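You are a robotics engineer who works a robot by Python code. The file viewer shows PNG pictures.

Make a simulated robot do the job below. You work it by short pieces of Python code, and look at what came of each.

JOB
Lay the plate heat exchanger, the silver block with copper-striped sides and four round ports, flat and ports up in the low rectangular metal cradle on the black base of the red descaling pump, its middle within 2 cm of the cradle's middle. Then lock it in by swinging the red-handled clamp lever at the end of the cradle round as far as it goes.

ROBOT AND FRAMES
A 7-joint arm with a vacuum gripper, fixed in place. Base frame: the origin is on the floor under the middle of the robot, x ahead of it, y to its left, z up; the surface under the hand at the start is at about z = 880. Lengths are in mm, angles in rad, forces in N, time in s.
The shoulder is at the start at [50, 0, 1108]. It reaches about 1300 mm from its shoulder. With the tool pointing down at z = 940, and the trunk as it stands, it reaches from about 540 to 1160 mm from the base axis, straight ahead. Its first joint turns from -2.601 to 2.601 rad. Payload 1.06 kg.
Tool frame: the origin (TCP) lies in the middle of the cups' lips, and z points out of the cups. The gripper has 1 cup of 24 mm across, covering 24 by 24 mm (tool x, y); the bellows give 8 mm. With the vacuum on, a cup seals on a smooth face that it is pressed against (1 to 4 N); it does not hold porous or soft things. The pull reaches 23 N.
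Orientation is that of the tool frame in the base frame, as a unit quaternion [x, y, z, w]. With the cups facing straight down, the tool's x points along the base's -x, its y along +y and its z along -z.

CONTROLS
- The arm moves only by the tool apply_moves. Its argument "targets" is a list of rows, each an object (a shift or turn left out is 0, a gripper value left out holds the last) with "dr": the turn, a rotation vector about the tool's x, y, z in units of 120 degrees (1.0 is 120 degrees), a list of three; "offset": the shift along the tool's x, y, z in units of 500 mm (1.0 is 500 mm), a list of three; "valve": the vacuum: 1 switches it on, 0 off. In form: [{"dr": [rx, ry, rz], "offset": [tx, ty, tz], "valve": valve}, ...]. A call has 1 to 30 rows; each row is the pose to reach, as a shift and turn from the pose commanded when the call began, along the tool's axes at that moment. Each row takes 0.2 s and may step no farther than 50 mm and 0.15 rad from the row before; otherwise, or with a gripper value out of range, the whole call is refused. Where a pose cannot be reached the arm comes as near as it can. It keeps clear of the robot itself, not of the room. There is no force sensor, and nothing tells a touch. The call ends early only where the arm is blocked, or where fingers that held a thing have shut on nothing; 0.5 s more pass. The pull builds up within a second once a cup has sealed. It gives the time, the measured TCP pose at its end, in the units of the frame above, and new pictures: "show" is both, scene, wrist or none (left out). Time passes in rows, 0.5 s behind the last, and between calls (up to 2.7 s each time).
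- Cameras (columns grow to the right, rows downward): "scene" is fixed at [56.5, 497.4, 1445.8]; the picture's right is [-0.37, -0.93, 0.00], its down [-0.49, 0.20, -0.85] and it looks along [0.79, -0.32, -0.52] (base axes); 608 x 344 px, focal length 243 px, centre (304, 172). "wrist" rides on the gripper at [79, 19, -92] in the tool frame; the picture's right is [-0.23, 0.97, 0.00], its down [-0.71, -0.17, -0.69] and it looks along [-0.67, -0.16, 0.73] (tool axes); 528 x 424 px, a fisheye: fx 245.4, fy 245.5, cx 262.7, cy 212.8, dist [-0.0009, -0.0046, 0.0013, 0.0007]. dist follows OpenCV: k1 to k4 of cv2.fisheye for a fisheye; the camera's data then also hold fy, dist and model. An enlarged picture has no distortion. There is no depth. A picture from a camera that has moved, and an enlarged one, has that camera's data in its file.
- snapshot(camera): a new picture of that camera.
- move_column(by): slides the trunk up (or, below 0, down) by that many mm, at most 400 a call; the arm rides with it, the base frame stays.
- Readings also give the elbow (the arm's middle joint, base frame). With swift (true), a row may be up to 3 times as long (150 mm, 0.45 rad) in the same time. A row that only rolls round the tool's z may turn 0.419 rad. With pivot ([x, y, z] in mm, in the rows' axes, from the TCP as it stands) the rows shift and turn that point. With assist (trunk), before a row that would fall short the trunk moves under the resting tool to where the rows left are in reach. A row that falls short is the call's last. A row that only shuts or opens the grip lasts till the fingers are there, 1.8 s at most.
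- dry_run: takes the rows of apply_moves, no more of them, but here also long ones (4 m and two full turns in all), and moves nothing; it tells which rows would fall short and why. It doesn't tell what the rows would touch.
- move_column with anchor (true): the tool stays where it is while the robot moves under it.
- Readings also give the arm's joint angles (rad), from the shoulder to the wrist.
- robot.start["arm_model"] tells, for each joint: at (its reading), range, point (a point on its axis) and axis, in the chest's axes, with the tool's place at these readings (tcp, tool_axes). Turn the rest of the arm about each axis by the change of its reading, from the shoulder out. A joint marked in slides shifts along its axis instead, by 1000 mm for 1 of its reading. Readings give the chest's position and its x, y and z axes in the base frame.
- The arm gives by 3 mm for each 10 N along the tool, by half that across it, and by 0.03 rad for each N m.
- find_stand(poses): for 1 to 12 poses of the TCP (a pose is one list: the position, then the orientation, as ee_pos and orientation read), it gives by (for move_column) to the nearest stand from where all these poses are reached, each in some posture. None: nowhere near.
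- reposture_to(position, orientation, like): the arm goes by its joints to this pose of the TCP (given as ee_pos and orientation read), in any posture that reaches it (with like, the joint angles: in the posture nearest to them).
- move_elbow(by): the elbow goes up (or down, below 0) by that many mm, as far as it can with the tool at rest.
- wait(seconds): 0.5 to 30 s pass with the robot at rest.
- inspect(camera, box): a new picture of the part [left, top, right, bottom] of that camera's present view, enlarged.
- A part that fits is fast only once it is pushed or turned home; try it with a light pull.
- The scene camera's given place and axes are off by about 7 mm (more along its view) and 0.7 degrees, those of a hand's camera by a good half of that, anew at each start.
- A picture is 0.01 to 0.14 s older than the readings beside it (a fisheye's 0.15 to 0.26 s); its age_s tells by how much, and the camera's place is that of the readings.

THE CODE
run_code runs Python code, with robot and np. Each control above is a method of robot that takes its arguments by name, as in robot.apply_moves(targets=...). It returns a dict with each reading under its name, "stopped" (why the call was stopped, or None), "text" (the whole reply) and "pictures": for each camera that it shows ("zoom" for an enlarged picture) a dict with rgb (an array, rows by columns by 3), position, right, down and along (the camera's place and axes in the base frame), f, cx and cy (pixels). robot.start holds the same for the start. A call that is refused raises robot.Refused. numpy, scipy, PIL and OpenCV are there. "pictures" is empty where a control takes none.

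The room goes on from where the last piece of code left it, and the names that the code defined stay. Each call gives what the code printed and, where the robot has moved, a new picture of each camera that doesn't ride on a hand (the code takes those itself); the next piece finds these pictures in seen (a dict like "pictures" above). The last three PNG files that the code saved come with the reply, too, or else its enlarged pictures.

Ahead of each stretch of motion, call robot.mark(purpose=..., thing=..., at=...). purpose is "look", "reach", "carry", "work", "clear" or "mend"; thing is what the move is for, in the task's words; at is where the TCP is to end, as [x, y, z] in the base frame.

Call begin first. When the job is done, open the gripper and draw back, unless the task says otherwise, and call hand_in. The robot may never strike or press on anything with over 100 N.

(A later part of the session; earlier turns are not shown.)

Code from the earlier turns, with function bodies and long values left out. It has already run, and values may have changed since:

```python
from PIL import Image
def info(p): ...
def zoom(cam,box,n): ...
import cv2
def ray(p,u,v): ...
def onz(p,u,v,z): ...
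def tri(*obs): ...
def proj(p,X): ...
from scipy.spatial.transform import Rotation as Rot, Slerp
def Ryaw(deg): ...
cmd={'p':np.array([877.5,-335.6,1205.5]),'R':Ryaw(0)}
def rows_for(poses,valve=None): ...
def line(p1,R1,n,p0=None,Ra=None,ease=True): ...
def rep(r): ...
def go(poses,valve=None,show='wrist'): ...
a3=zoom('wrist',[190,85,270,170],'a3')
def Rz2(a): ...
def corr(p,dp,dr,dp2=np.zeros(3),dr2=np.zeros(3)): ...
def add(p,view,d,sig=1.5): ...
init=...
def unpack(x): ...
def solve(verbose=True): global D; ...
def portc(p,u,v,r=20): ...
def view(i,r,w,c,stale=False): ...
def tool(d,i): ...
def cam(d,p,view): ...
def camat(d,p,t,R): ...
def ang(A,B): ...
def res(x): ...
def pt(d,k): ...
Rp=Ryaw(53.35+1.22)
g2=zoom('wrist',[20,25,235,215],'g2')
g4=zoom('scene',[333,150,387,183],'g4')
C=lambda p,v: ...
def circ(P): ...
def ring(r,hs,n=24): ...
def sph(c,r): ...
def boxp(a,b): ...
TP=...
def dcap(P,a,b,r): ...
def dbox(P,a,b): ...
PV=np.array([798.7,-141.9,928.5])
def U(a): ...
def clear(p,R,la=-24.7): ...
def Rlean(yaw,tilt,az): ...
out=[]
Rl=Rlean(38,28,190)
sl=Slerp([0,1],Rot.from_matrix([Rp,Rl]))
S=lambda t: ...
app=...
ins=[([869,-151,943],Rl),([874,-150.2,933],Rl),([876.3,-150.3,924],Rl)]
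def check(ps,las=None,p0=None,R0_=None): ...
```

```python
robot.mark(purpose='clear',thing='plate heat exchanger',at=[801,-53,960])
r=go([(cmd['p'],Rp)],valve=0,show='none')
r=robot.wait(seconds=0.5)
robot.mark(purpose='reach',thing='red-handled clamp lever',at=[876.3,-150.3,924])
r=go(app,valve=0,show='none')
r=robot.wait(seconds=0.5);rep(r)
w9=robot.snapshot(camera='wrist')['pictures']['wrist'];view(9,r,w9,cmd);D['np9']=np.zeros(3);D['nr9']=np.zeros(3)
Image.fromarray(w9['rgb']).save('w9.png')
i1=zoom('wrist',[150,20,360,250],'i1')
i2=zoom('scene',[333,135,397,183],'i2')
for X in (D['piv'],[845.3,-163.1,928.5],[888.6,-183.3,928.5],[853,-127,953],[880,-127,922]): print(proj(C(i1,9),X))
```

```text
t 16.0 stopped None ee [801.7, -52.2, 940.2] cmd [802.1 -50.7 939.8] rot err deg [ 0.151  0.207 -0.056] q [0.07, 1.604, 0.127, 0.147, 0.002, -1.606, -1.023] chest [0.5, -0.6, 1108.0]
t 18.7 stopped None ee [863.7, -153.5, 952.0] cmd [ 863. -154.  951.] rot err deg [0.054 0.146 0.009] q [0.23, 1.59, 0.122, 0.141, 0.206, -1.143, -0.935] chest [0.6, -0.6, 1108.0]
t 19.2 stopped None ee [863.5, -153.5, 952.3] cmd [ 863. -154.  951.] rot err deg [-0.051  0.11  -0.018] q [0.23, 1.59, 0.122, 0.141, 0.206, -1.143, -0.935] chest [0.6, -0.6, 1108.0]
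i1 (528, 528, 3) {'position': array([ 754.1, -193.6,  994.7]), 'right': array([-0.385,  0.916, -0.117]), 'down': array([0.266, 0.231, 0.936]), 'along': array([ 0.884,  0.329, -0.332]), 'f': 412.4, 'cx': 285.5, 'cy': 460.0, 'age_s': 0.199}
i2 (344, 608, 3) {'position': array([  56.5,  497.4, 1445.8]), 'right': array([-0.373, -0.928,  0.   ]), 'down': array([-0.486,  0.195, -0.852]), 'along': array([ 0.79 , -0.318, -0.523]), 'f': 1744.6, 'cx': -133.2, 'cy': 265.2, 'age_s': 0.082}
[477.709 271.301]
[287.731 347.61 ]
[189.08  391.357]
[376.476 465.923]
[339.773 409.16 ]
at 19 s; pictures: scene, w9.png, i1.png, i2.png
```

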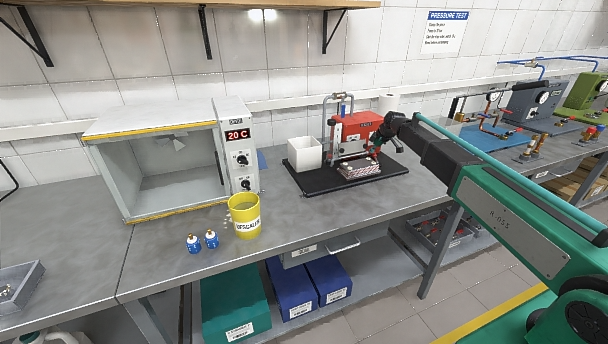

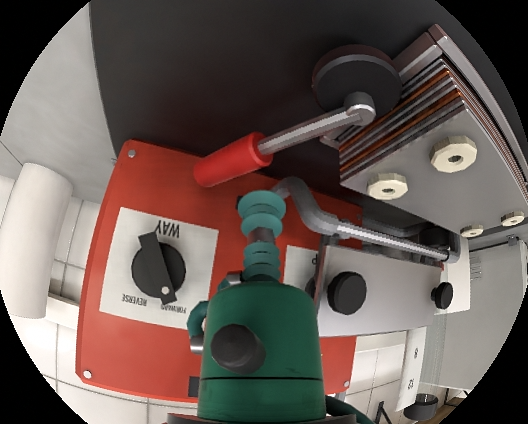

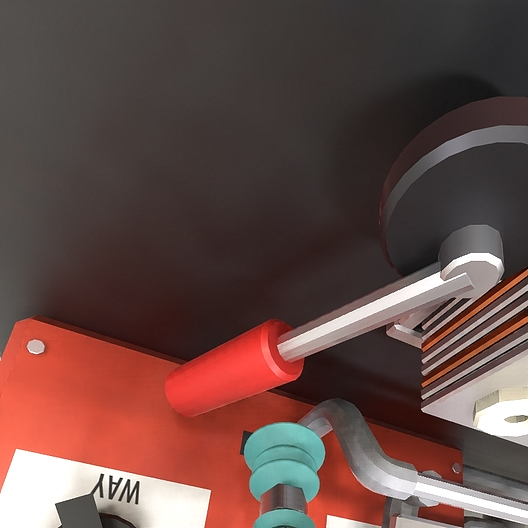

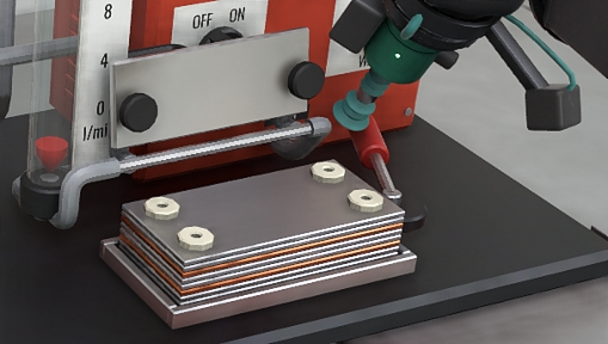

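```python
def swing(a):
    t=np.clip((-a-50)/60,0,1);t=t*t*(3-2*t)
    R=Rlean(38,28*(1-t),190)
    z=924-8*np.clip((-a-26)/30,0,1)
    lo,hi=14,32
    for _ in range(14):
        off=(lo+hi)/2;p=PV+74*U(a)+off*U(a+90);p[2]=z
        if dcap(TP['cup']@R.T+p,PV+51*U(a),PV+100*U(a),9).min()>0: hi=off
        else: lo=off
    return p,R
A1=[-26,-30,-35,-41,-46]
check([swing(a) for a in A1+list(range(-55,-195,-15))],A1+list(range(-55,-195,-15)),ins[-1][0],Rl)
r=go(ins,valve=0,show='none')
dev=np.array(r['ee_pos'])-cmd['p'];print(dev)
if r['stopped'] is None and np.linalg.norm(dev)<3:
    robot.mark(purpose='work',thing='red-handled clamp lever',at=list(map(float,np.round(swing(-180)[0],1))))
    r=go([swing(a) for a in A1],valve=0,show='wrist')
    print((np.array(r['ee_pos'])-cmd['p'])@U(A1[-1]+90))
Image.fromarray(robot.snapshot(camera='wrist')['pictures']['wrist']['rgb']).save('w10.png')
j2=zoom('scene',[333,135,397,183],'j2')
```

```text
[ 875.4 -153.4  924. ] {'hose': 5.6, 'plate': 9.4, 'way': 7.9, 'pump': 23.3, 'ex': 9.2, 'rim': 27.7, 'base': 17.4, 'handle': 0.0, 'shaft': 11.0}
[ 874.8 -158.1  922.9] {'hose': 9.0, 'plate': 11.9, 'way': 7.7, 'pump': 24.1, 'ex': 10.4, 'rim': 28.8, 'base': 16.3, 'handle': 0.0, 'shaft': 11.1}
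[ 873.7 -163.8  921.6] {'hose': 11.5, 'plate': 15.9, 'way': 6.2, 'pump': 24.8, 'ex': 12.7, 'rim': 30.7, 'base': 15.0, 'handle': 0.0, 'shaft': 11.4}
[ 871.7 -170.7  920. ] {'hose': 12.9, 'plate': 20.8, 'way': 6.5, 'pump': 26.1, 'ex': 14.7, 'rim': 33.7, 'base': 13.4, 'handle': -0.0, 'shaft': 11.9}
[ 869.4 -176.5  918.7] {'hose': 15.5, 'plate': 26.9, 'way': 7.3, 'pump': 28.2, 'ex': 17.1, 'rim': 37.2, 'base': 12.0, 'handle': 0.0, 'shaft': 12.5}
[ 863.5 -186.8  916.3] {'hose': 20.5, 'plate': 33.4, 'way': 10.2, 'pump': 31.2, 'ex': 19.6, 'rim': 41.2, 'base': 9.7, 'handle': 0.0, 'shaft': 13.1}
[ 848.9 -202.4  916. ] {'hose': 31.0, 'plate': 45.5, 'way': 16.2, 'pump': 38.6, 'ex': 26.8, 'rim': 48.3, 'base': 9.9, 'handle': -0.0, 'shaft': 14.4}
[ 828.7 -213.6  916. ] {'hose': 47.6, 'plate': 59.5, 'way': 25.3, 'pump': 53.8, 'ex': 40.2, 'rim': 58.6, 'base': 11.2, 'handle': 0.0, 'shaft': 15.4}
[ 806.9 -218.5  916. ] {'hose': 62.8, 'plate': 71.3, 'way': 32.4, 'pump': 53.8, 'ex': 49.3, 'rim': 66.0, 'base': 13.2, 'handle': 0.0, 'shaft': 15.4}
[ 786.4 -217.8  916. ] {'hose': 76.4, 'plate': 77.3, 'way': 41.4, 'pump': 56.5, 'ex': 51.8, 'rim': 68.6, 'base': 14.7, 'handle': -0.0, 'shaft': 15.2}
[ 767.2 -212.1  916. ] {'hose': 84.9, 'plate': 83.5, 'way': 58.8, 'pump': 70.8, 'ex': 48.6, 'rim': 65.7, 'base': 15.0, 'handle': -0.0, 'shaft': 15.2}
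[ 750.1 -201.5  916. ] {'hose': 92.6, 'plate': 88.4, 'way': 77.5, 'pump': 89.3, 'ex': 47.6, 'rim': 58.0, 'base': 15.0, 'handle': -0.0, 'shaft': 15.2}
[ 736.3 -186.9  916. ] {'hose': 98.2, 'plate': 91.5, 'way': 93.9, 'pump': 105.6, 'ex': 47.8, 'rim': 46.6, 'base': 15.0, 'handle': -0.0, 'shaft': 15.2}
[ 726.8 -169.2  916. ] {'hose': 101.7, 'plate': 91.3, 'way': 106.9, 'pump': 118.5, 'ex': 38.8, 'rim': 35.6, 'base': 15.0, 'handle': -0.0, 'shaft': 15.2}
[ 722.2 -149.7  916. ] {'hose': 102.8, 'plate': 87.6, 'way': 115.7, 'pump': 127.0, 'ex': 31.4, 'rim': 26.6, 'base': 15.0, 'handle': -0.0, 'shaft': 15.2}
t 20.2 stopped None ee [874.6, -151.5, 925.1] cmd [ 876.3 -150.3  924. ] rot err deg [0.054 0.146 0.009] q [0.222, 1.553, 0.127, 0.147, 0.206, -1.107, -0.935] chest [0.6, -0.6, 1108.1]
[-1.7 -1.2  1.1]
t 21.6 stopped None ee [868.3, -175.0, 920.6] cmd [ 869.416 -176.482  918.667] rot err deg [-0.124 -0.059 -0.005] q [0.257, 1.548, 0.127, 0.147, 0.22, -1.107, -0.974] chest [0.5, -0.3, 1108.1]
0.22654456481474322
j2 (344, 608, 3) {'position': array([  56.5,  497.4, 1445.8]), 'right': array([-0.373, -0.928,  0.   ]), 'down': array([-0.486,  0.195, -0.852]), 'along': array([ 0.79 , -0.318, -0.523]), 'f': 1744.6, 'cx': -133.2, 'cy': 265.2, 'age_s': 0.073}
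at 22 s; pictures: scene, w10.png, j2.png
```

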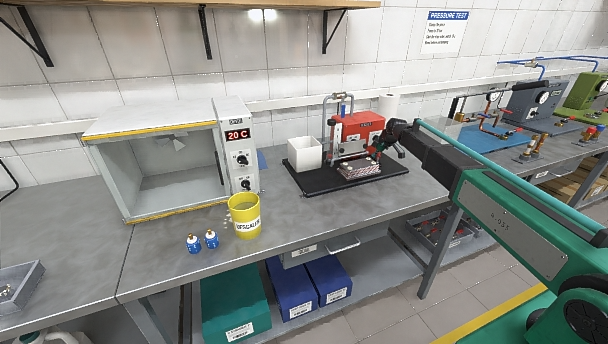

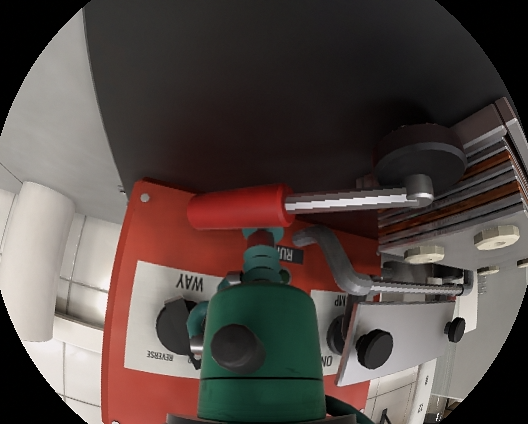

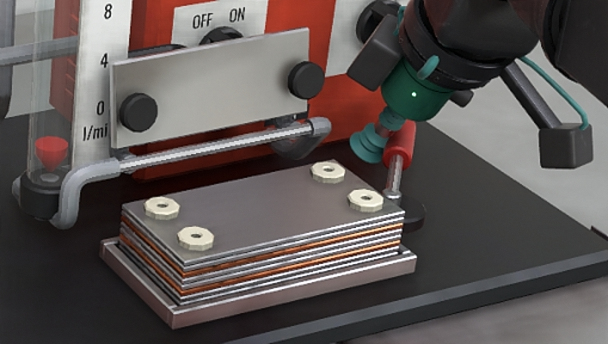

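```python
def lever_angle(r,w,guess):
    t=np.array(r['ee_pos']);R=Rot.from_quat(r['orientation']).as_matrix();c=camat(D,w,t,R)
    g=w['rgb'].astype(float);m=(g[...,0]>70)&(g[...,0]>1.8*g[...,1])&(g[...,1]-g[...,2]<7)
    m=cv2.morphologyEx(m.astype(np.uint8),cv2.MORPH_OPEN,np.ones((3,3),np.uint8));dt=cv2.distanceTransform(m,cv2.DIST_L2,5)
    best=[]
    for a in np.arange(guess-12,guess+20,0.5):
        uv=np.array([proj(c,PV+k*U(a)) for k in range(56,98,4)]).round().astype(int)
        best.append((dt[np.clip(uv[:,1],0,423),np.clip(uv[:,0],0,527)].sum(),a))
    return max(best)[1]
def push(As):
    r=go([swing(a) for a in As],valve=0,show='wrist');a=As[-1]
    give=float((np.array(r['ee_pos'])-cmd['p'])@U(a+90))
    re=np.linalg.norm(ang(Rot.from_quat(r['orientation']).as_matrix(),cmd['R']))
    print('  aim',a,'give',round(give,1),'rot',round(re,2),'lever',lever_angle(r,r['pictures']['wrist'],a))
    return r,(r['stopped'] is not None or give>3.0 or re>1.0)
r,hit=push([-52,-58,-64,-70,-76,-82,-88,-94,-99,-104,-108]);a=-108
while not hit and a>-140:
    r,hit=push([a-4,a-8]);a-=8
Image.fromarray(r['pictures']['wrist']['rgb']).save('w11.png')
k2=zoom('scene',[333,140,397,188],'k2')
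```

```text
t 24.2 stopped None ee [800.6, -218.3, 916.3] cmd [ 795.779 -218.759  916.   ] rot err deg [-0.012 -0.273  0.066] q [0.284, 1.573, 0.141, 0.159, 0.0, -1.566, -0.948] chest [1.3, -0.2, 1107.8]
  aim -108 give 4.4 rot 0.28 lever -97.5
k2 (344, 608, 3) {'position': array([  56.5,  497.4, 1445.8]), 'right': array([-0.373, -0.928,  0.   ]), 'down': array([-0.486,  0.195, -0.852]), 'along': array([ 0.79 , -0.318, -0.523]), 'f': 1744.6, 'cx': -133.2, 'cy': 229.3, 'age_s': 0.075}
at 24 s; pictures: scene, w11.png, k2.png
```

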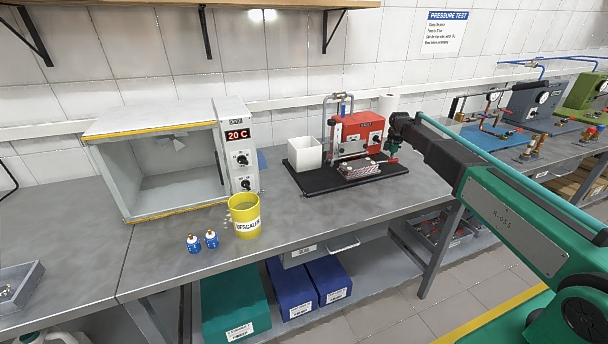

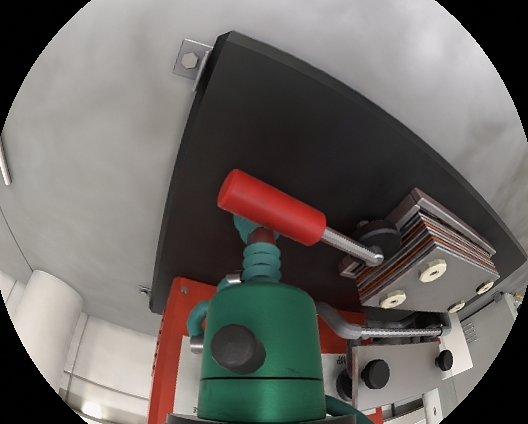

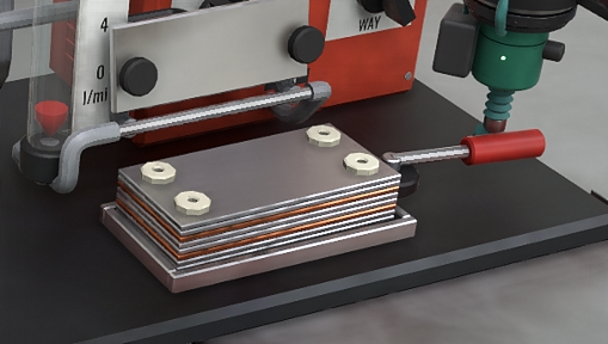

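```python
r=robot.wait(seconds=0.5);rep(r)
w12=robot.snapshot(camera='wrist')['pictures']['wrist'];view(12,r,w12,cmd);D['np12']=np.zeros(3);D['nr12']=np.zeros(3)
print(lever_angle(r,w12,-108))
l1=zoom('wrist',[325,180,445,300],'l1')
l2=zoom('wrist',[205,155,335,285],'l2')
l4=zoom('scene',[333,150,387,183],'l4')
print(onz(C(k2,'s'),466,151,928.5)-PV)
```

```text
t 24.7 stopped None ee [800.4, -218.3, 916.3] cmd [ 795.779 -218.759  916.   ] rot err deg [-0.158 -0.202  0.066] q [0.283, 1.573, 0.141, 0.159, 0.0, -1.567, -0.948] chest [1.1, -0.1, 1107.8]
-97.5
l1 (528, 528, 3) {'position': array([ 724.9, -251.3, 1007.5]), 'right': array([-0.415,  0.91 , -0.005]), 'down': array([0.66 , 0.305, 0.687]), 'along': array([ 0.626,  0.282, -0.727]), 'f': 736.8, 'cx': -192.2, 'cy': 153.1, 'age_s': 0.203}
l2 (528, 528, 3) {'position': array([ 724.9, -251.3, 1007.5]), 'right': array([-0.415,  0.91 , -0.005]), 'down': array([0.66 , 0.305, 0.687]), 'along': array([ 0.626,  0.282, -0.727]), 'f': 942.8, 'cx': 232.5, 'cy': 233.0, 'age_s': 0.203}
l4 (344, 608, 3) {'position': array([  56.5,  497.4, 1445.8]), 'right': array([-0.373, -0.928,  0.   ]), 'down': array([-0.486,  0.195, -0.852]), 'along': array([ 0.79 , -0.318, -0.523]), 'f': 2537.6, 'cx': -279.8, 'cy': 229.3, 'age_s': 0.052}
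[ -7.811 -48.571   0.   ]
at 25 s; pictures: scene, l1.png, l2.png, l4.png
```

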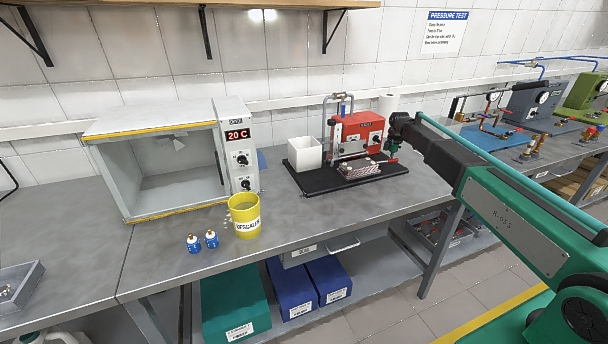

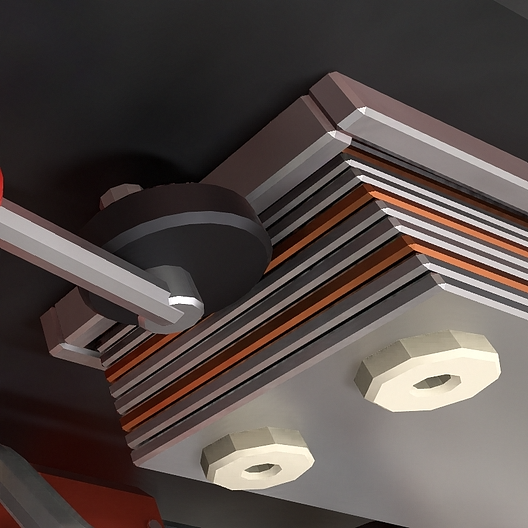

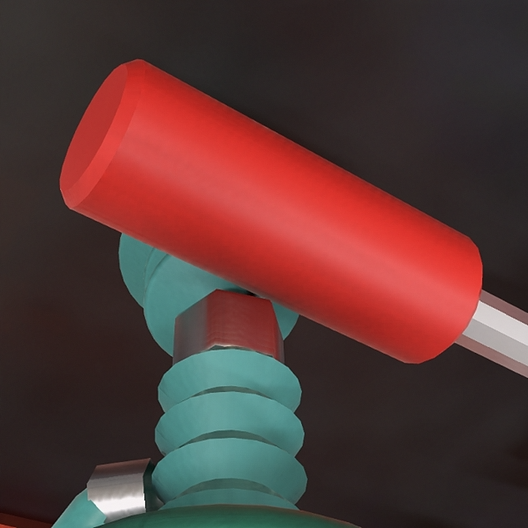

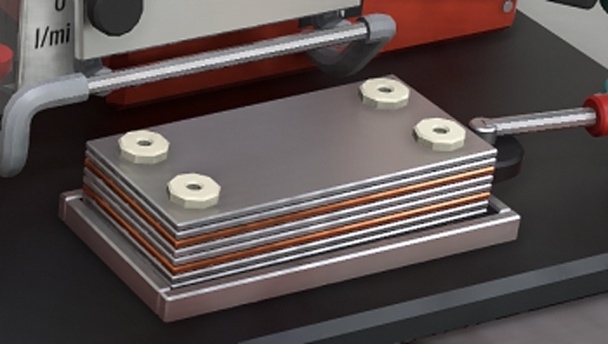

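```python
init['h12']=np.array([800,-47,939,0,0,0.]);init['h8']=np.array([800,-49,939,0,0,0.])
add(l4,'s',{'h12:e.C':(86,142),'h12:e.D':(175,226),'h12:e.A':(497,150)},2)
add(l4,'s',{'h12:p.C':(144,143.5),'h12:p.D':(193.5,187.5),'h12:p.B':(384.5,90),'h12:p.A':(440,130.5)},1.2)
add(l1,12,{'h12:e.A':(441,286),'h12:e.B':(133,463),'h12:p.A':(436,385),'h12:p.B':(262,471),'c.FR':(362,109),'c.BR':(49,353),'piv':(172,313)},2)
add(g4,'s',{'h8:e.C':(92,142),'h8:e.D':(181,226),'h8:e.A':(503,150)},2)
add(g4,'s',{'h8:p.C':(149.5,143),'h8:p.D':(199,187),'h8:p.B':(390.5,90.5),'h8:p.A':(445,131)},1.2)
add(g2,8,{'h8:p.A':(444,418),'h8:p.B':(403.5,484),'h8:e.A':(426,339),'h8:e.B':(358,483),'c.FR':(440,290),'piv':(350,381)},1.2)
add(i1,9,{'piv':(472,275),'h8:e.B':(421,411),'c.BR':(386,333),'h8:p.B':(518,420)},2)
solve()
for z in (919,921,923):
    print(z,circ([onz(C(l1,12),*q,z) for q in [(100,247),(150,219),(205,210),(255,224),(272,254),(250,292),(215,314),(84,285)]]),
       circ([onz(C(a3,1),*q,z) for q in [(77,340),(88,305),(140,281),(200,297),(237,355),(222,405),(195,423),(145,424),(95,390)]]),
       circ([onz(C(w9,9),*q,z) for q in [(312,88),(322,66),(352,54),(385,63),(402,90),(392,110)]]))
X,e=tri((C(l2,12),462,313),(C(l4,'s'),594,116));print(X,e,np.degrees(np.arctan2(*(X-D['piv'])[1::-1])))
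X=onz(C(l2,12),93,130,928.5);print(X,np.degrees(np.arctan2(*(X-D['piv'])[1::-1])))
```

```text
sp [-0.685 -3.491 -4.069] +- [1.925 2.055 1.895]
sr [-0.053 -0.197  0.087] +- [0.124 0.116 0.078]
wp [ 1.761 -0.044 -3.903] +- [0.329 0.325 0.621]
wr [ 0.334 -0.079 -0.104] +- [0.101 0.1   0.08 ]
ex [709.622 304.717  24.672 149.016  71.167 919.653 881.789   4.49 ] +- [0.616 0.494 0.127 0.315 0.234 0.685 0.751 0.148]
cr [799.501 -48.732  -0.058  86.913 165.941 911.308] +- [0.481 0.391 0.115 0.329 0.402 0.52 ]
piv [ 798.839 -142.018  929.936] +- [0.517 0.379 0.566]
way [ 881.397 -192.623 1000.195] +- [0.723 0.66  0.813]
bolt1 [751.058 231.656 886.103] +- [1.257 0.872 1.487]
bolt2 [843.927 359.942 883.277] +- [2.414 0.637 2.067]
np0 [-0.173  0.259  0.188] +- [0.44  0.453 0.45 ]
nr0 [-0.01   0.01   0.081] +- [0.071 0.076 0.075]
np1 [ 2.308 -5.242  3.209] +- [0.887 0.982 0.834]
nr1 [-0.085 -0.054 -0.084] +- [0.234 0.238 0.143]
np2 [ 0.947 -6.44   2.198] +- [0.543 0.586 0.633]
nr2 [0.    0.008 0.038] +- [0.205 0.191 0.135]
po [57.938 18.997] +- [0.13  0.082]
np3 [-0.218 -0.069  1.072] +- [0.449 0.466 0.412]
nr3 [ 0.091  0.013 -0.048] +- [0.071 0.077 0.069]
np4 [ 0.07   1.484 -1.134] +- [0.495 0.497 0.494]
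nr4 [ 0.024  0.003 -0.054] +- [0.084 0.084 0.084]
np6 [-0.624  0.79  -0.308] +- [0.292 0.292 0.321]
nr6 [-0.045 -0.084  0.058] +- [0.077 0.081 0.074]
h6 [793.762 -49.038 961.59   -0.212   0.125  -1.281] +- [0.476 0.366 0.521 0.178 0.264 0.148]
np7 [-0.23   1.242 -0.041] +- [0.287 0.29  0.317]
nr7 [-0.05 -0.04  0.1 ] +- [0.077 0.081 0.073]
h7 [800.558 -48.71  951.958  -0.141   0.129   0.185] +- [0.473 0.366 0.52  0.178 0.264 0.148]
np8 [-0.872 -0.054  0.352] +- [0.324 0.304 0.418]
nr8 [-0.073 -0.067  0.111] +- [0.082 0.083 0.082]
np9 [-0.699  0.11  -1.042] +- [0.392 0.383 0.405]
nr9 [-0.013 -0.074  0.001] +- [0.084 0.083 0.083]
np12 [-1.167  0.727 -0.165] +- [0.349 0.397 0.361]
nr12 [-0.082 -0.004  0.031] +- [0.081 0.081 0.081]
h12 [800.673 -47.093 938.967  -0.161   0.309   0.684] +- [0.561 0.449 0.544 0.257 0.342 0.286]
h8 [799.842 -49.309 938.836  -0.175   0.163   0.33 ] +- [0.534 0.397 0.545 0.257 0.502 0.262]
cost 193.15314377827332 313
0 c.BR [2.048 0.129]
0 c.FR [ 5.783 -2.65 ]
0 piv [-2.82   4.054]
3 e.B [-0.059 -2.033]
s h6:e.D [ 0.857 -4.361]
s c.FL [2.634 2.451]
s h12:e.D [ 2.861 -0.134]
919 (array([ 798.515, -137.004]), np.float64(18.435672429000306)) (array([ 796.712, -145.388]), np.float64(17.98896890237042)) (array([ 797.79 , -143.556]), np.float64(18.540330941476146))
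921 (array([ 796.825, -139.514]), np.float64(18.03307450676544)) (array([ 796.035, -144.552]), np.float64(17.857552348559455)) (array([ 796.576, -144.861]), np.float64(18.060438007539137))
923 (array([ 795.135, -142.024]), np.float64(17.63047658454996)) (array([ 795.358, -143.717]), np.float64(17.72613579472504)) (array([ 795.361, -146.166]), np.float64(17.580545073584872))
[ 789.31  -189.676  929.94 ] [0.8, 0.8] -101.30630968632586
[ 783.679 -240.716  928.5  ] -98.73208503879637
at 25 s; pictures: none, as the robot has not moved
```

```python
def handle_c(p):
    g=p['rgb'].astype(float);m=((g[...,0]>70)&(g[...,0]>1.7*g[...,1])).astype(np.uint8)
    n,lab,st,ce=cv2.connectedComponentsWithStats(m);uv=proj(C(p,'s'),PV+75*U(-100))
    k=min([i for i in range(1,n) if st[i,4]>800],key=lambda i:np.linalg.norm(ce[i]-uv))
    X=onz(C(p,'s'),*ce[k],928.5);return ce[k],st[k],np.degrees(np.arctan2(X[1]+142.3,X[0]-799.6))
m1=zoom('scene',[368,148,406,172],'m1');print(handle_c(m1))
robot.mark(purpose='work',thing='red-handled clamp lever',at=list(map(float,np.round(swing(-110.5)[0],1))))
r,hit=push([-109.3,-110.5])
m2=zoom('scene',[368,148,406,172],'m2');print(handle_c(m2))
m3=zoom('wrist',[325,180,445,300],'m3')
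```

```text
m1 (344, 608, 3) {'position': array([  56.5,  497.4, 1445.8]), 'right': array([-0.373, -0.928,  0.   ]), 'down': array([-0.486,  0.195, -0.852]), 'along': array([ 0.79 , -0.318, -0.523]), 'f': 3489.2, 'cx': -885.7, 'cy': 344.0, 'age_s': 0.052}
(array([389.575, 177.173]), array([ 302,  127,  169,   89, 8910], dtype=int32), np.float64(-99.56882136756269))
t 25.5 stopped None ee [797.3, -217.8, 916.0] cmd [ 792.438 -218.562  916.   ] rot err deg [-0.112  0.325  0.066] q [0.284, 1.573, 0.14, 0.157, -0.002, -1.576, -0.949] chest [1.3, -0.1, 1107.8]
  aim -110.5 give 4.3 rot 0.35 lever -100.0
m2 (344, 608, 3) {'position': array([  56.5,  497.4, 1445.8]), 'right': array([-0.373, -0.928,  0.   ]), 'down': array([-0.486,  0.195, -0.852]), 'along': array([ 0.79 , -0.318, -0.523]), 'f': 3489.2, 'cx': -885.7, 'cy': 344.0, 'age_s': 0.109}
(array([394.51 , 181.802]), array([ 305,  130,  172,   89, 8967], dtype=int32), np.float64(-101.86428063908349))
m3 (528, 528, 3) {'position': array([ 721.5, -250.9, 1008.2]), 'right': array([-0.415,  0.91 ,  0.002]), 'down': array([0.667, 0.303, 0.681]), 'along': array([ 0.619,  0.284, -0.733]), 'f': 736.8, 'cx': -192.2, 'cy': 153.1, 'age_s': 0.193}
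at 26 s; pictures: scene, m1.png, m2.png, m3.png
```

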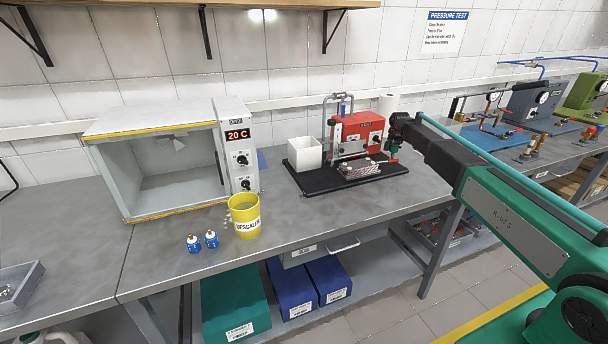

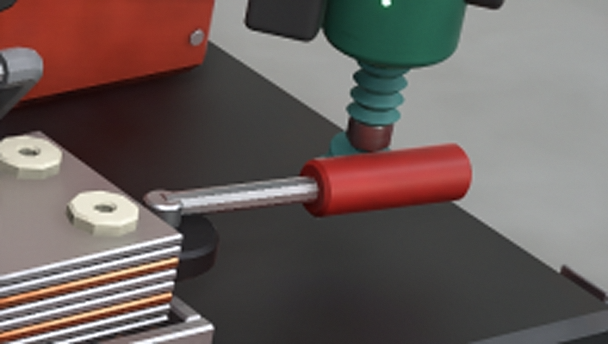

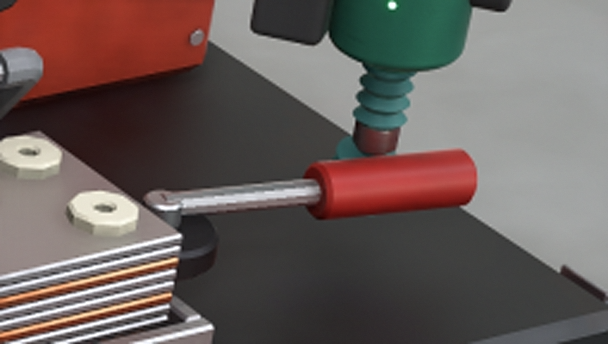

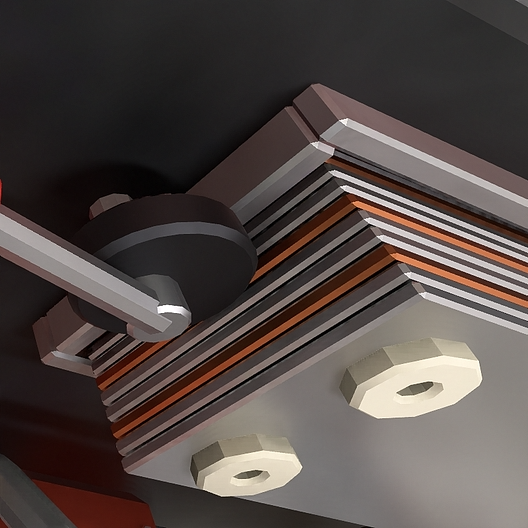

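```python
robot.mark(purpose='work',thing='red-handled clamp lever',at=list(map(float,np.round(swing(-152)[0],1))))
a=-110.5;give=4.3;la=-100.0
while a>-190:
    st=min(6,(10.5-give)/1.3)
    if st<1.5: print('give high');break
    r,_=push([a-st/2,a-st]);a-=st
    g2_=float((np.array(r['ee_pos'])-cmd['p'])@U(a+90));l2_=lever_angle(r,r['pictures']['wrist'],a)
    adv=la-l2_;la=l2_;dg=g2_-give;give=g2_
    if r['stopped'] or adv<0.45*st or give>7.5: break
Image.fromarray(r['pictures']['wrist']['rgb']).save('w13.png')
n2=zoom('scene',[333,140,397,188],'n2')
```

```text
t 26.2 stopped None ee [789.9, -218.4, 916.8] cmd [ 786.072 -217.769  916.   ] rot err deg [-0.112  0.325  0.066] q [0.286, 1.573, 0.136, 0.155, -0.002, -1.576, -0.951] chest [1.2, -0.1, 1107.8]
  aim -115.26923076923077 give 3.7 rot 0.35 lever -104.76923076923077
t 27.1 stopped None ee [783.9, -217.0, 915.1] cmd [ 779.19  -216.281  916.   ] rot err deg [-0.112  0.325  0.066] q [0.288, 1.573, 0.134, 0.152, -0.002, -1.576, -0.953] chest [1.1, -0.2, 1107.8]
  aim -120.47588121602288 give 4.4 rot 0.35 lever -110.97588121602288
t 27.7 stopped None ee [777.8, -216.2, 916.6] cmd [ 773.251 -214.485  916.   ] rot err deg [0.034 0.254 0.029] q [0.288, 1.573, 0.131, 0.148, -0.002, -1.576, -0.953] chest [1.1, -0.3, 1107.8]
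  aim -125.1494855645084 give 4.7 rot 0.26 lever -114.14948556450838
t 28.4 stopped None ee [772.2, -213.7, 916.8] cmd [ 767.684 -212.284  916.   ] rot err deg [0.034 0.254 0.029] q [0.288, 1.574, 0.127, 0.145, -0.002, -1.576, -0.951] chest [1.1, -0.4, 1107.8]
  aim -129.60577867923408 give 4.4 rot 0.26 lever -118.60577867923408
t 29.1 stopped None ee [765.0, -212.5, 916.6] cmd [ 761.954 -209.444  916.   ] rot err deg [0.034 0.254 0.029] q [0.288, 1.574, 0.124, 0.141, -0.002, -1.576, -0.951] chest [1.0, -0.4, 1107.8]
  aim -134.3113923057205 give 4.3 rot 0.26 lever -124.31139230572049
t 29.8 stopped None ee [760.3, -209.7, 917.0] cmd [ 756.532 -206.224  916.   ] rot err deg [0.034 0.254 0.029] q [0.286, 1.574, 0.12, 0.14, -0.002, -1.576, -0.949] chest [0.9, -0.5, 1107.8]
  aim -139.06948950138104 give 5.1 rot 0.26 lever -127.56948950138104
t 30.5 stopped None ee [755.0, -205.5, 915.7] cmd [ 751.987 -203.008  916.   ] rot err deg [0.034 0.254 0.029] q [0.283, 1.574, 0.119, 0.136, -0.002, -1.576, -0.946] chest [0.9, -0.6, 1107.8]
  aim -143.22726311226623 give 3.8 rot 0.26 lever -134.22726311226623
t 31.1 stopped None ee [748.1, -201.8, 916.0] cmd [ 746.648 -198.503  916.   ] rot err deg [0.034 0.254 0.029] q [0.279, 1.574, 0.115, 0.133, -0.002, -1.576, -0.942] chest [0.9, -0.6, 1107.8]
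  aim -148.38114713348145 give 3.6 rot 0.26 lever -139.88114713348145
t 31.8 stopped None ee [743.9, -196.4, 915.6] cmd [ 741.638 -193.471  916.   ] rot err deg [0.034 0.254 0.029] q [0.276, 1.574, 0.112, 0.129, -0.002, -1.576, -0.939] chest [0.6, -0.1, 1107.5]
  aim -153.71287977936802 give 3.6 rot 0.26 lever -144.71287977936802
t 32.5 stopped None ee [738.6, -191.6, 916.0] cmd [ 737.134 -188.007  916.   ] rot err deg [0.034 0.254 0.029] q [0.269, 1.574, 0.108, 0.126, -0.002, -1.576, -0.934] chest [0.5, -0.1, 1107.5]
  aim -158.99884155022525 give 3.9 rot 0.26 lever -151.49884155022525
t 33.2 stopped None ee [735.6, -186.6, 915.3] cmd [ 733.261 -182.278  916.   ] rot err deg [0.034 0.254 0.029] q [0.265, 1.573, 0.106, 0.124, -0.002, -1.574, -0.929] chest [0.7, -0.4, 1107.5]
  aim -164.09120723161922 give 4.8 rot 0.26 lever -155.59120723161922
t 33.8 stopped None ee [735.4, -184.1, 915.9] cmd [ 730.379 -177.224  916.   ] rot err deg [ 0.071  0.146 -0.079] q [0.262, 1.573, 0.106, 0.124, -0.003, -1.574, -0.923] chest [1.1, -1.3, 1107.7]
  aim -168.4774408371272 give 7.7 rot 0.18 lever -156.9774408371272
n2 (344, 608, 3) {'position': array([  56.5,  497.4, 1445.8]), 'right': array([-0.373, -0.928,  0.   ]), 'down': array([-0.486,  0.195, -0.852]), 'along': array([ 0.79 , -0.318, -0.523]), 'f': 1744.6, 'cx': -133.2, 'cy': 229.3, 'age_s': 0.081}
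at 34 s; pictures: scene, w13.png, n2.png
```

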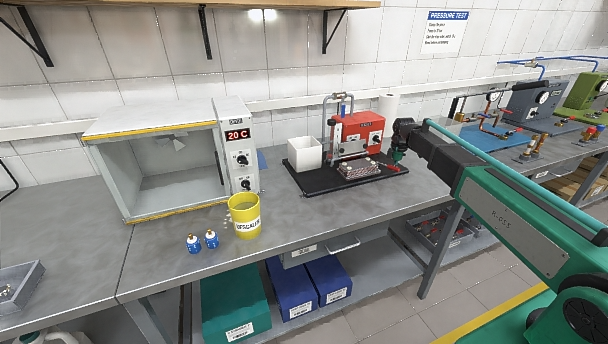

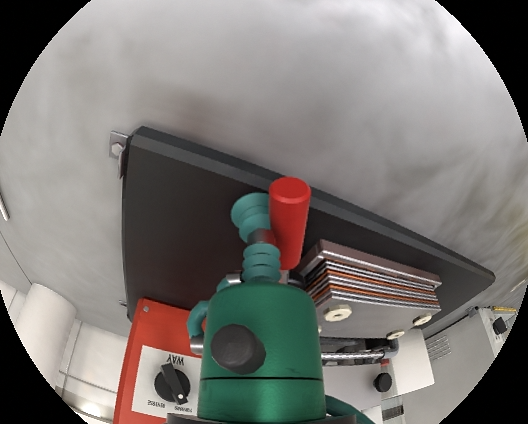

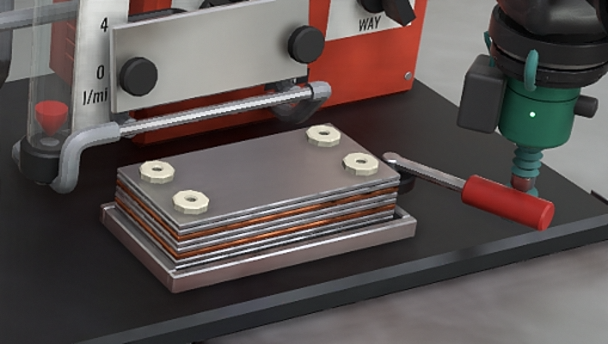

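```python
def handle_c(p,guess=-157):
    g=p['rgb'].astype(float);m=((g[...,0]>70)&(g[...,0]>1.7*g[...,1])).astype(np.uint8)
    m=cv2.morphologyEx(m,cv2.MORPH_OPEN,cv2.getStructuringElement(cv2.MORPH_ELLIPSE,(31,31)))
    n,lab,st,ce=cv2.connectedComponentsWithStats(m);uv=proj(C(p,'s'),PV+75*U(guess))
    k=min([i for i in range(1,n) if st[i,4]>800],key=lambda i:np.linalg.norm(ce[i]-uv))
    X=onz(C(p,'s'),*ce[k],928.5);return ce[k],st[k],np.degrees(np.arctan2(X[1]+142.3,X[0]-799.6))
o1=zoom('scene',[368,153,406,177],'o1');print(handle_c(o1))
robot.mark(purpose='work',thing='red-handled clamp lever',at=list(map(float,np.round(swing(a-1.7)[0],1))))
r,hit=push([a-1.7]);a-=1.7
o2=zoom('scene',[368,153,406,177],'o2');print(handle_c(o2))
```

```text
o1 (344, 608, 3) {'position': array([  56.5,  497.4, 1445.8]), 'right': array([-0.373, -0.928,  0.   ]), 'down': array([-0.486,  0.195, -0.852]), 'along': array([ 0.79 , -0.318, -0.523]), 'f': 3489.2, 'cx': -885.7, 'cy': 272.3, 'age_s': 0.081}
(array([396.95 , 218.418]), array([  304,   166,   185,   107, 10277], dtype=int32), np.float64(-155.58703278165586))
t 34.5 stopped None ee [735.9, -185.6, 915.8] cmd [ 729.364 -175.196  916.   ] rot err deg [ 0.071  0.146 -0.079] q [0.26, 1.574, 0.105, 0.122, -0.003, -1.573, -0.923] chest [1.1, -1.8, 1107.7]
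  aim -170.1774408371272 give 11.4 rot 0.18 lever -154.1774408371272
o2 (344, 608, 3) {'position': array([  56.5,  497.4, 1445.8]), 'right': array([-0.373, -0.928,  0.   ]), 'down': array([-0.486,  0.195, -0.852]), 'along': array([ 0.79 , -0.318, -0.523]), 'f': 3489.2, 'cx': -885.7, 'cy': 272.3, 'age_s': 0.064}
(array([397.146, 218.205]), array([  304,   166,   185,   107, 10370], dtype=int32), np.float64(-155.47033508463127))
at 34 s; pictures: scene, o1.png, o2.png
```

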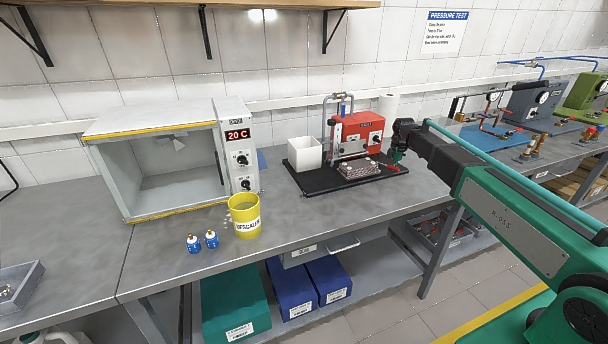

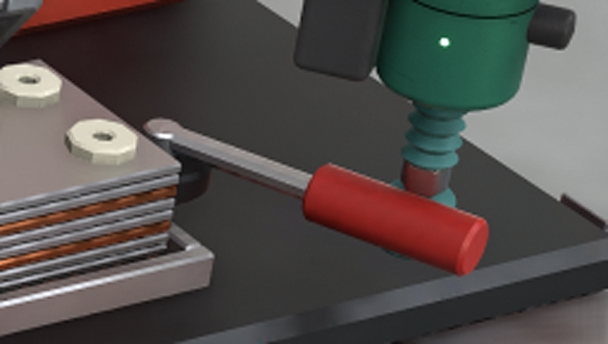

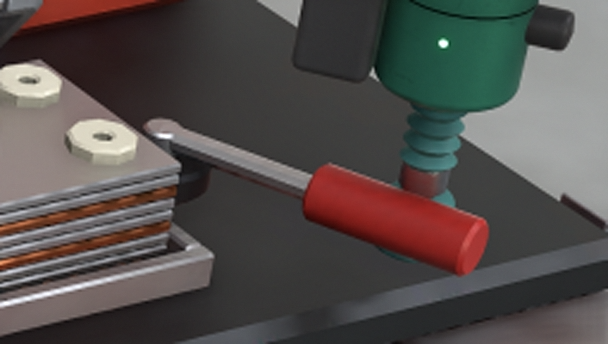

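```python
Rv=cmd['R']
robot.mark(purpose='clear',thing='red-handled clamp lever',at=[725,-240,1080])
ps=[swing(-163),swing(-155),([747,-199,918],Rv),([748,-203,932],Rv),([746,-208,958],Rv),([740,-217,995],Rv),([733,-228,1035],Rv),([727,-237,1066],Rv),([725,-240,1080],Rv)]
r=go(ps,valve=0,show='none')
r=robot.wait(seconds=1.0);rep(r)
w14=robot.snapshot(camera='wrist')['pictures']['wrist'];view(14,r,w14,cmd);D['np14']=np.zeros(3);D['nr14']=np.zeros(3)
o3=zoom('scene',[368,153,406,177],'o3');print(handle_c(o3))
p4=zoom('scene',[333,150,387,183],'p4')
P=np.array([proj(w14,X) for X in [(846,34,940),(846,-138,940),(700,-190,928),(756,34,908)]])
p5=zoom('wrist',[int(P[:,0].min()-15),max(0,int(P[:,1].min()-15)),min(527,int(P[:,0].max()+15)),int(P[:,1].max()+15)],'p5')
```

```text
t 36.7 stopped None ee [724.5, -239.9, 1082.7] cmd [ 725. -240. 1080.] rot err deg [-0.075  0.217  0.174] q [0.342, 1.801, 0.119, 0.136, 0.0, -1.805, -1.007] chest [0.1, 0.8, 1107.5]
t 37.7 stopped None ee [724.6, -239.8, 1082.5] cmd [ 725. -240. 1080.] rot err deg [-0.075  0.217  0.174] q [0.342, 1.801, 0.119, 0.136, 0.0, -1.803, -1.007] chest [0.1, 0.7, 1107.5]
o3 (344, 608, 3) {'position': array([  56.5,  497.4, 1445.8]), 'right': array([-0.373, -0.928,  0.   ]), 'down': array([-0.486,  0.195, -0.852]), 'along': array([ 0.79 , -0.318, -0.523]), 'f': 3489.2, 'cx': -885.7, 'cy': 272.3, 'age_s': 0.066}
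(array([396.679, 218.125]), array([  304,   164,   185,   109, 10418], dtype=int32), np.float64(-155.50901357689025))
p4 (344, 608, 3) {'position': array([  56.5,  497.4, 1445.8]), 'right': array([-0.373, -0.928,  0.   ]), 'down': array([-0.486,  0.195, -0.852]), 'along': array([ 0.79 , -0.318, -0.523]), 'f': 2537.6, 'cx': -279.8, 'cy': 229.3, 'age_s': 0.066}
p5 (528, 528, 3) {'position': array([ 648.5, -273.8, 1175.4]), 'right': array([-0.414,  0.91 ,  0.003]), 'down': array([0.665, 0.3  , 0.683]), 'along': array([ 0.621,  0.285, -0.73 ]), 'f': 592.1, 'cx': -4.6, 'cy': 380.4, 'age_s': 0.217}
at 38 s; pictures: scene, o3.png, p4.png, p5.png
```

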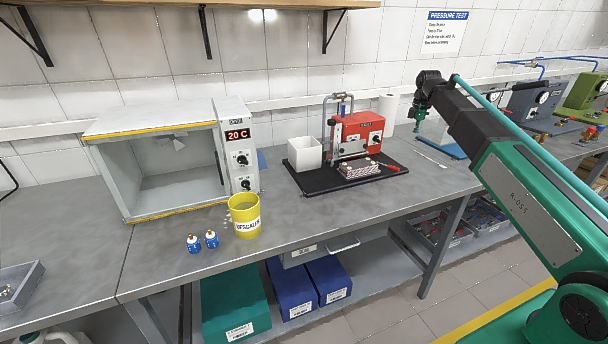

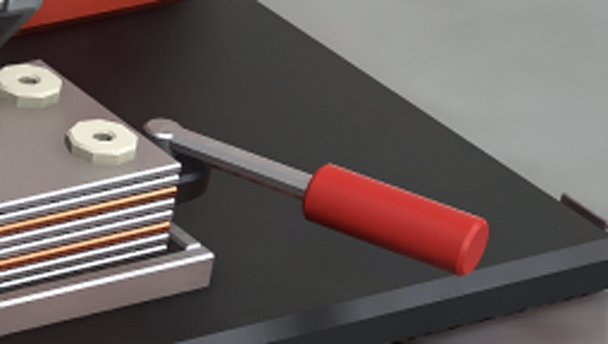

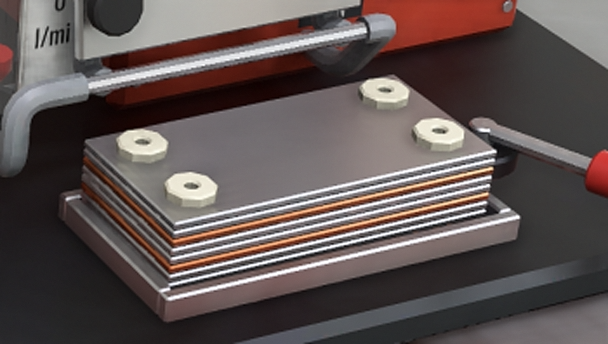

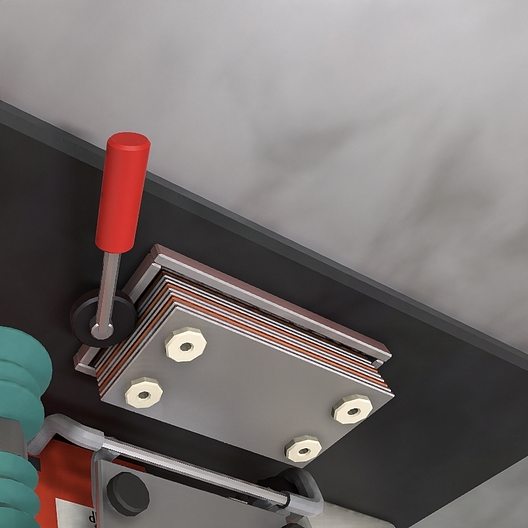

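```python
Q=np.array([tri((C(p4,'s'),*a_),(C(p5,14),*b_))[0] for a_,b_ in [((439,130.5),(186,347.5)),((384,90),(143,395.5)),((142.5,142.5),(303,451.5)),((191,186.5),(352.5,411.5))]])
print(Q,Q.mean(0)[:2]-D['cr'][:2])
q1=zoom('scene',[310,85,400,175],'q1')
```

```text
[[ 782.847 -105.529  943.056]
 [ 821.346 -105.524  942.366]
 [ 820.894   10.163  942.061]
 [ 782.772   10.211  942.16 ]] [2.463 1.063]
q1 (344, 608, 3) {'position': array([  56.5,  497.4, 1445.8]), 'right': array([-0.373, -0.928,  0.   ]), 'down': array([-0.486,  0.195, -0.852]), 'along': array([ 0.79 , -0.318, -0.523]), 'f': 930.4, 'cx': 109.1, 'cy': 332.5, 'age_s': 0.066}
at 38 s; pictures: q1.png
```

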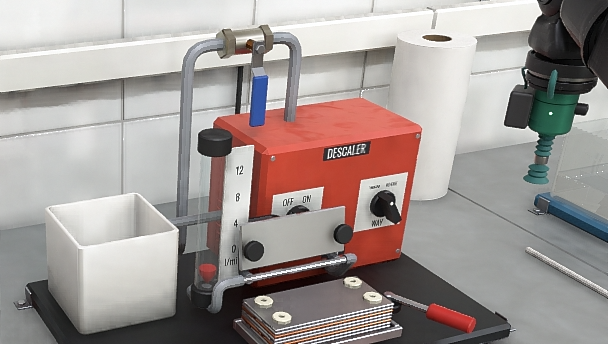

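Request:
hand_in()

```text
Handed in.
```

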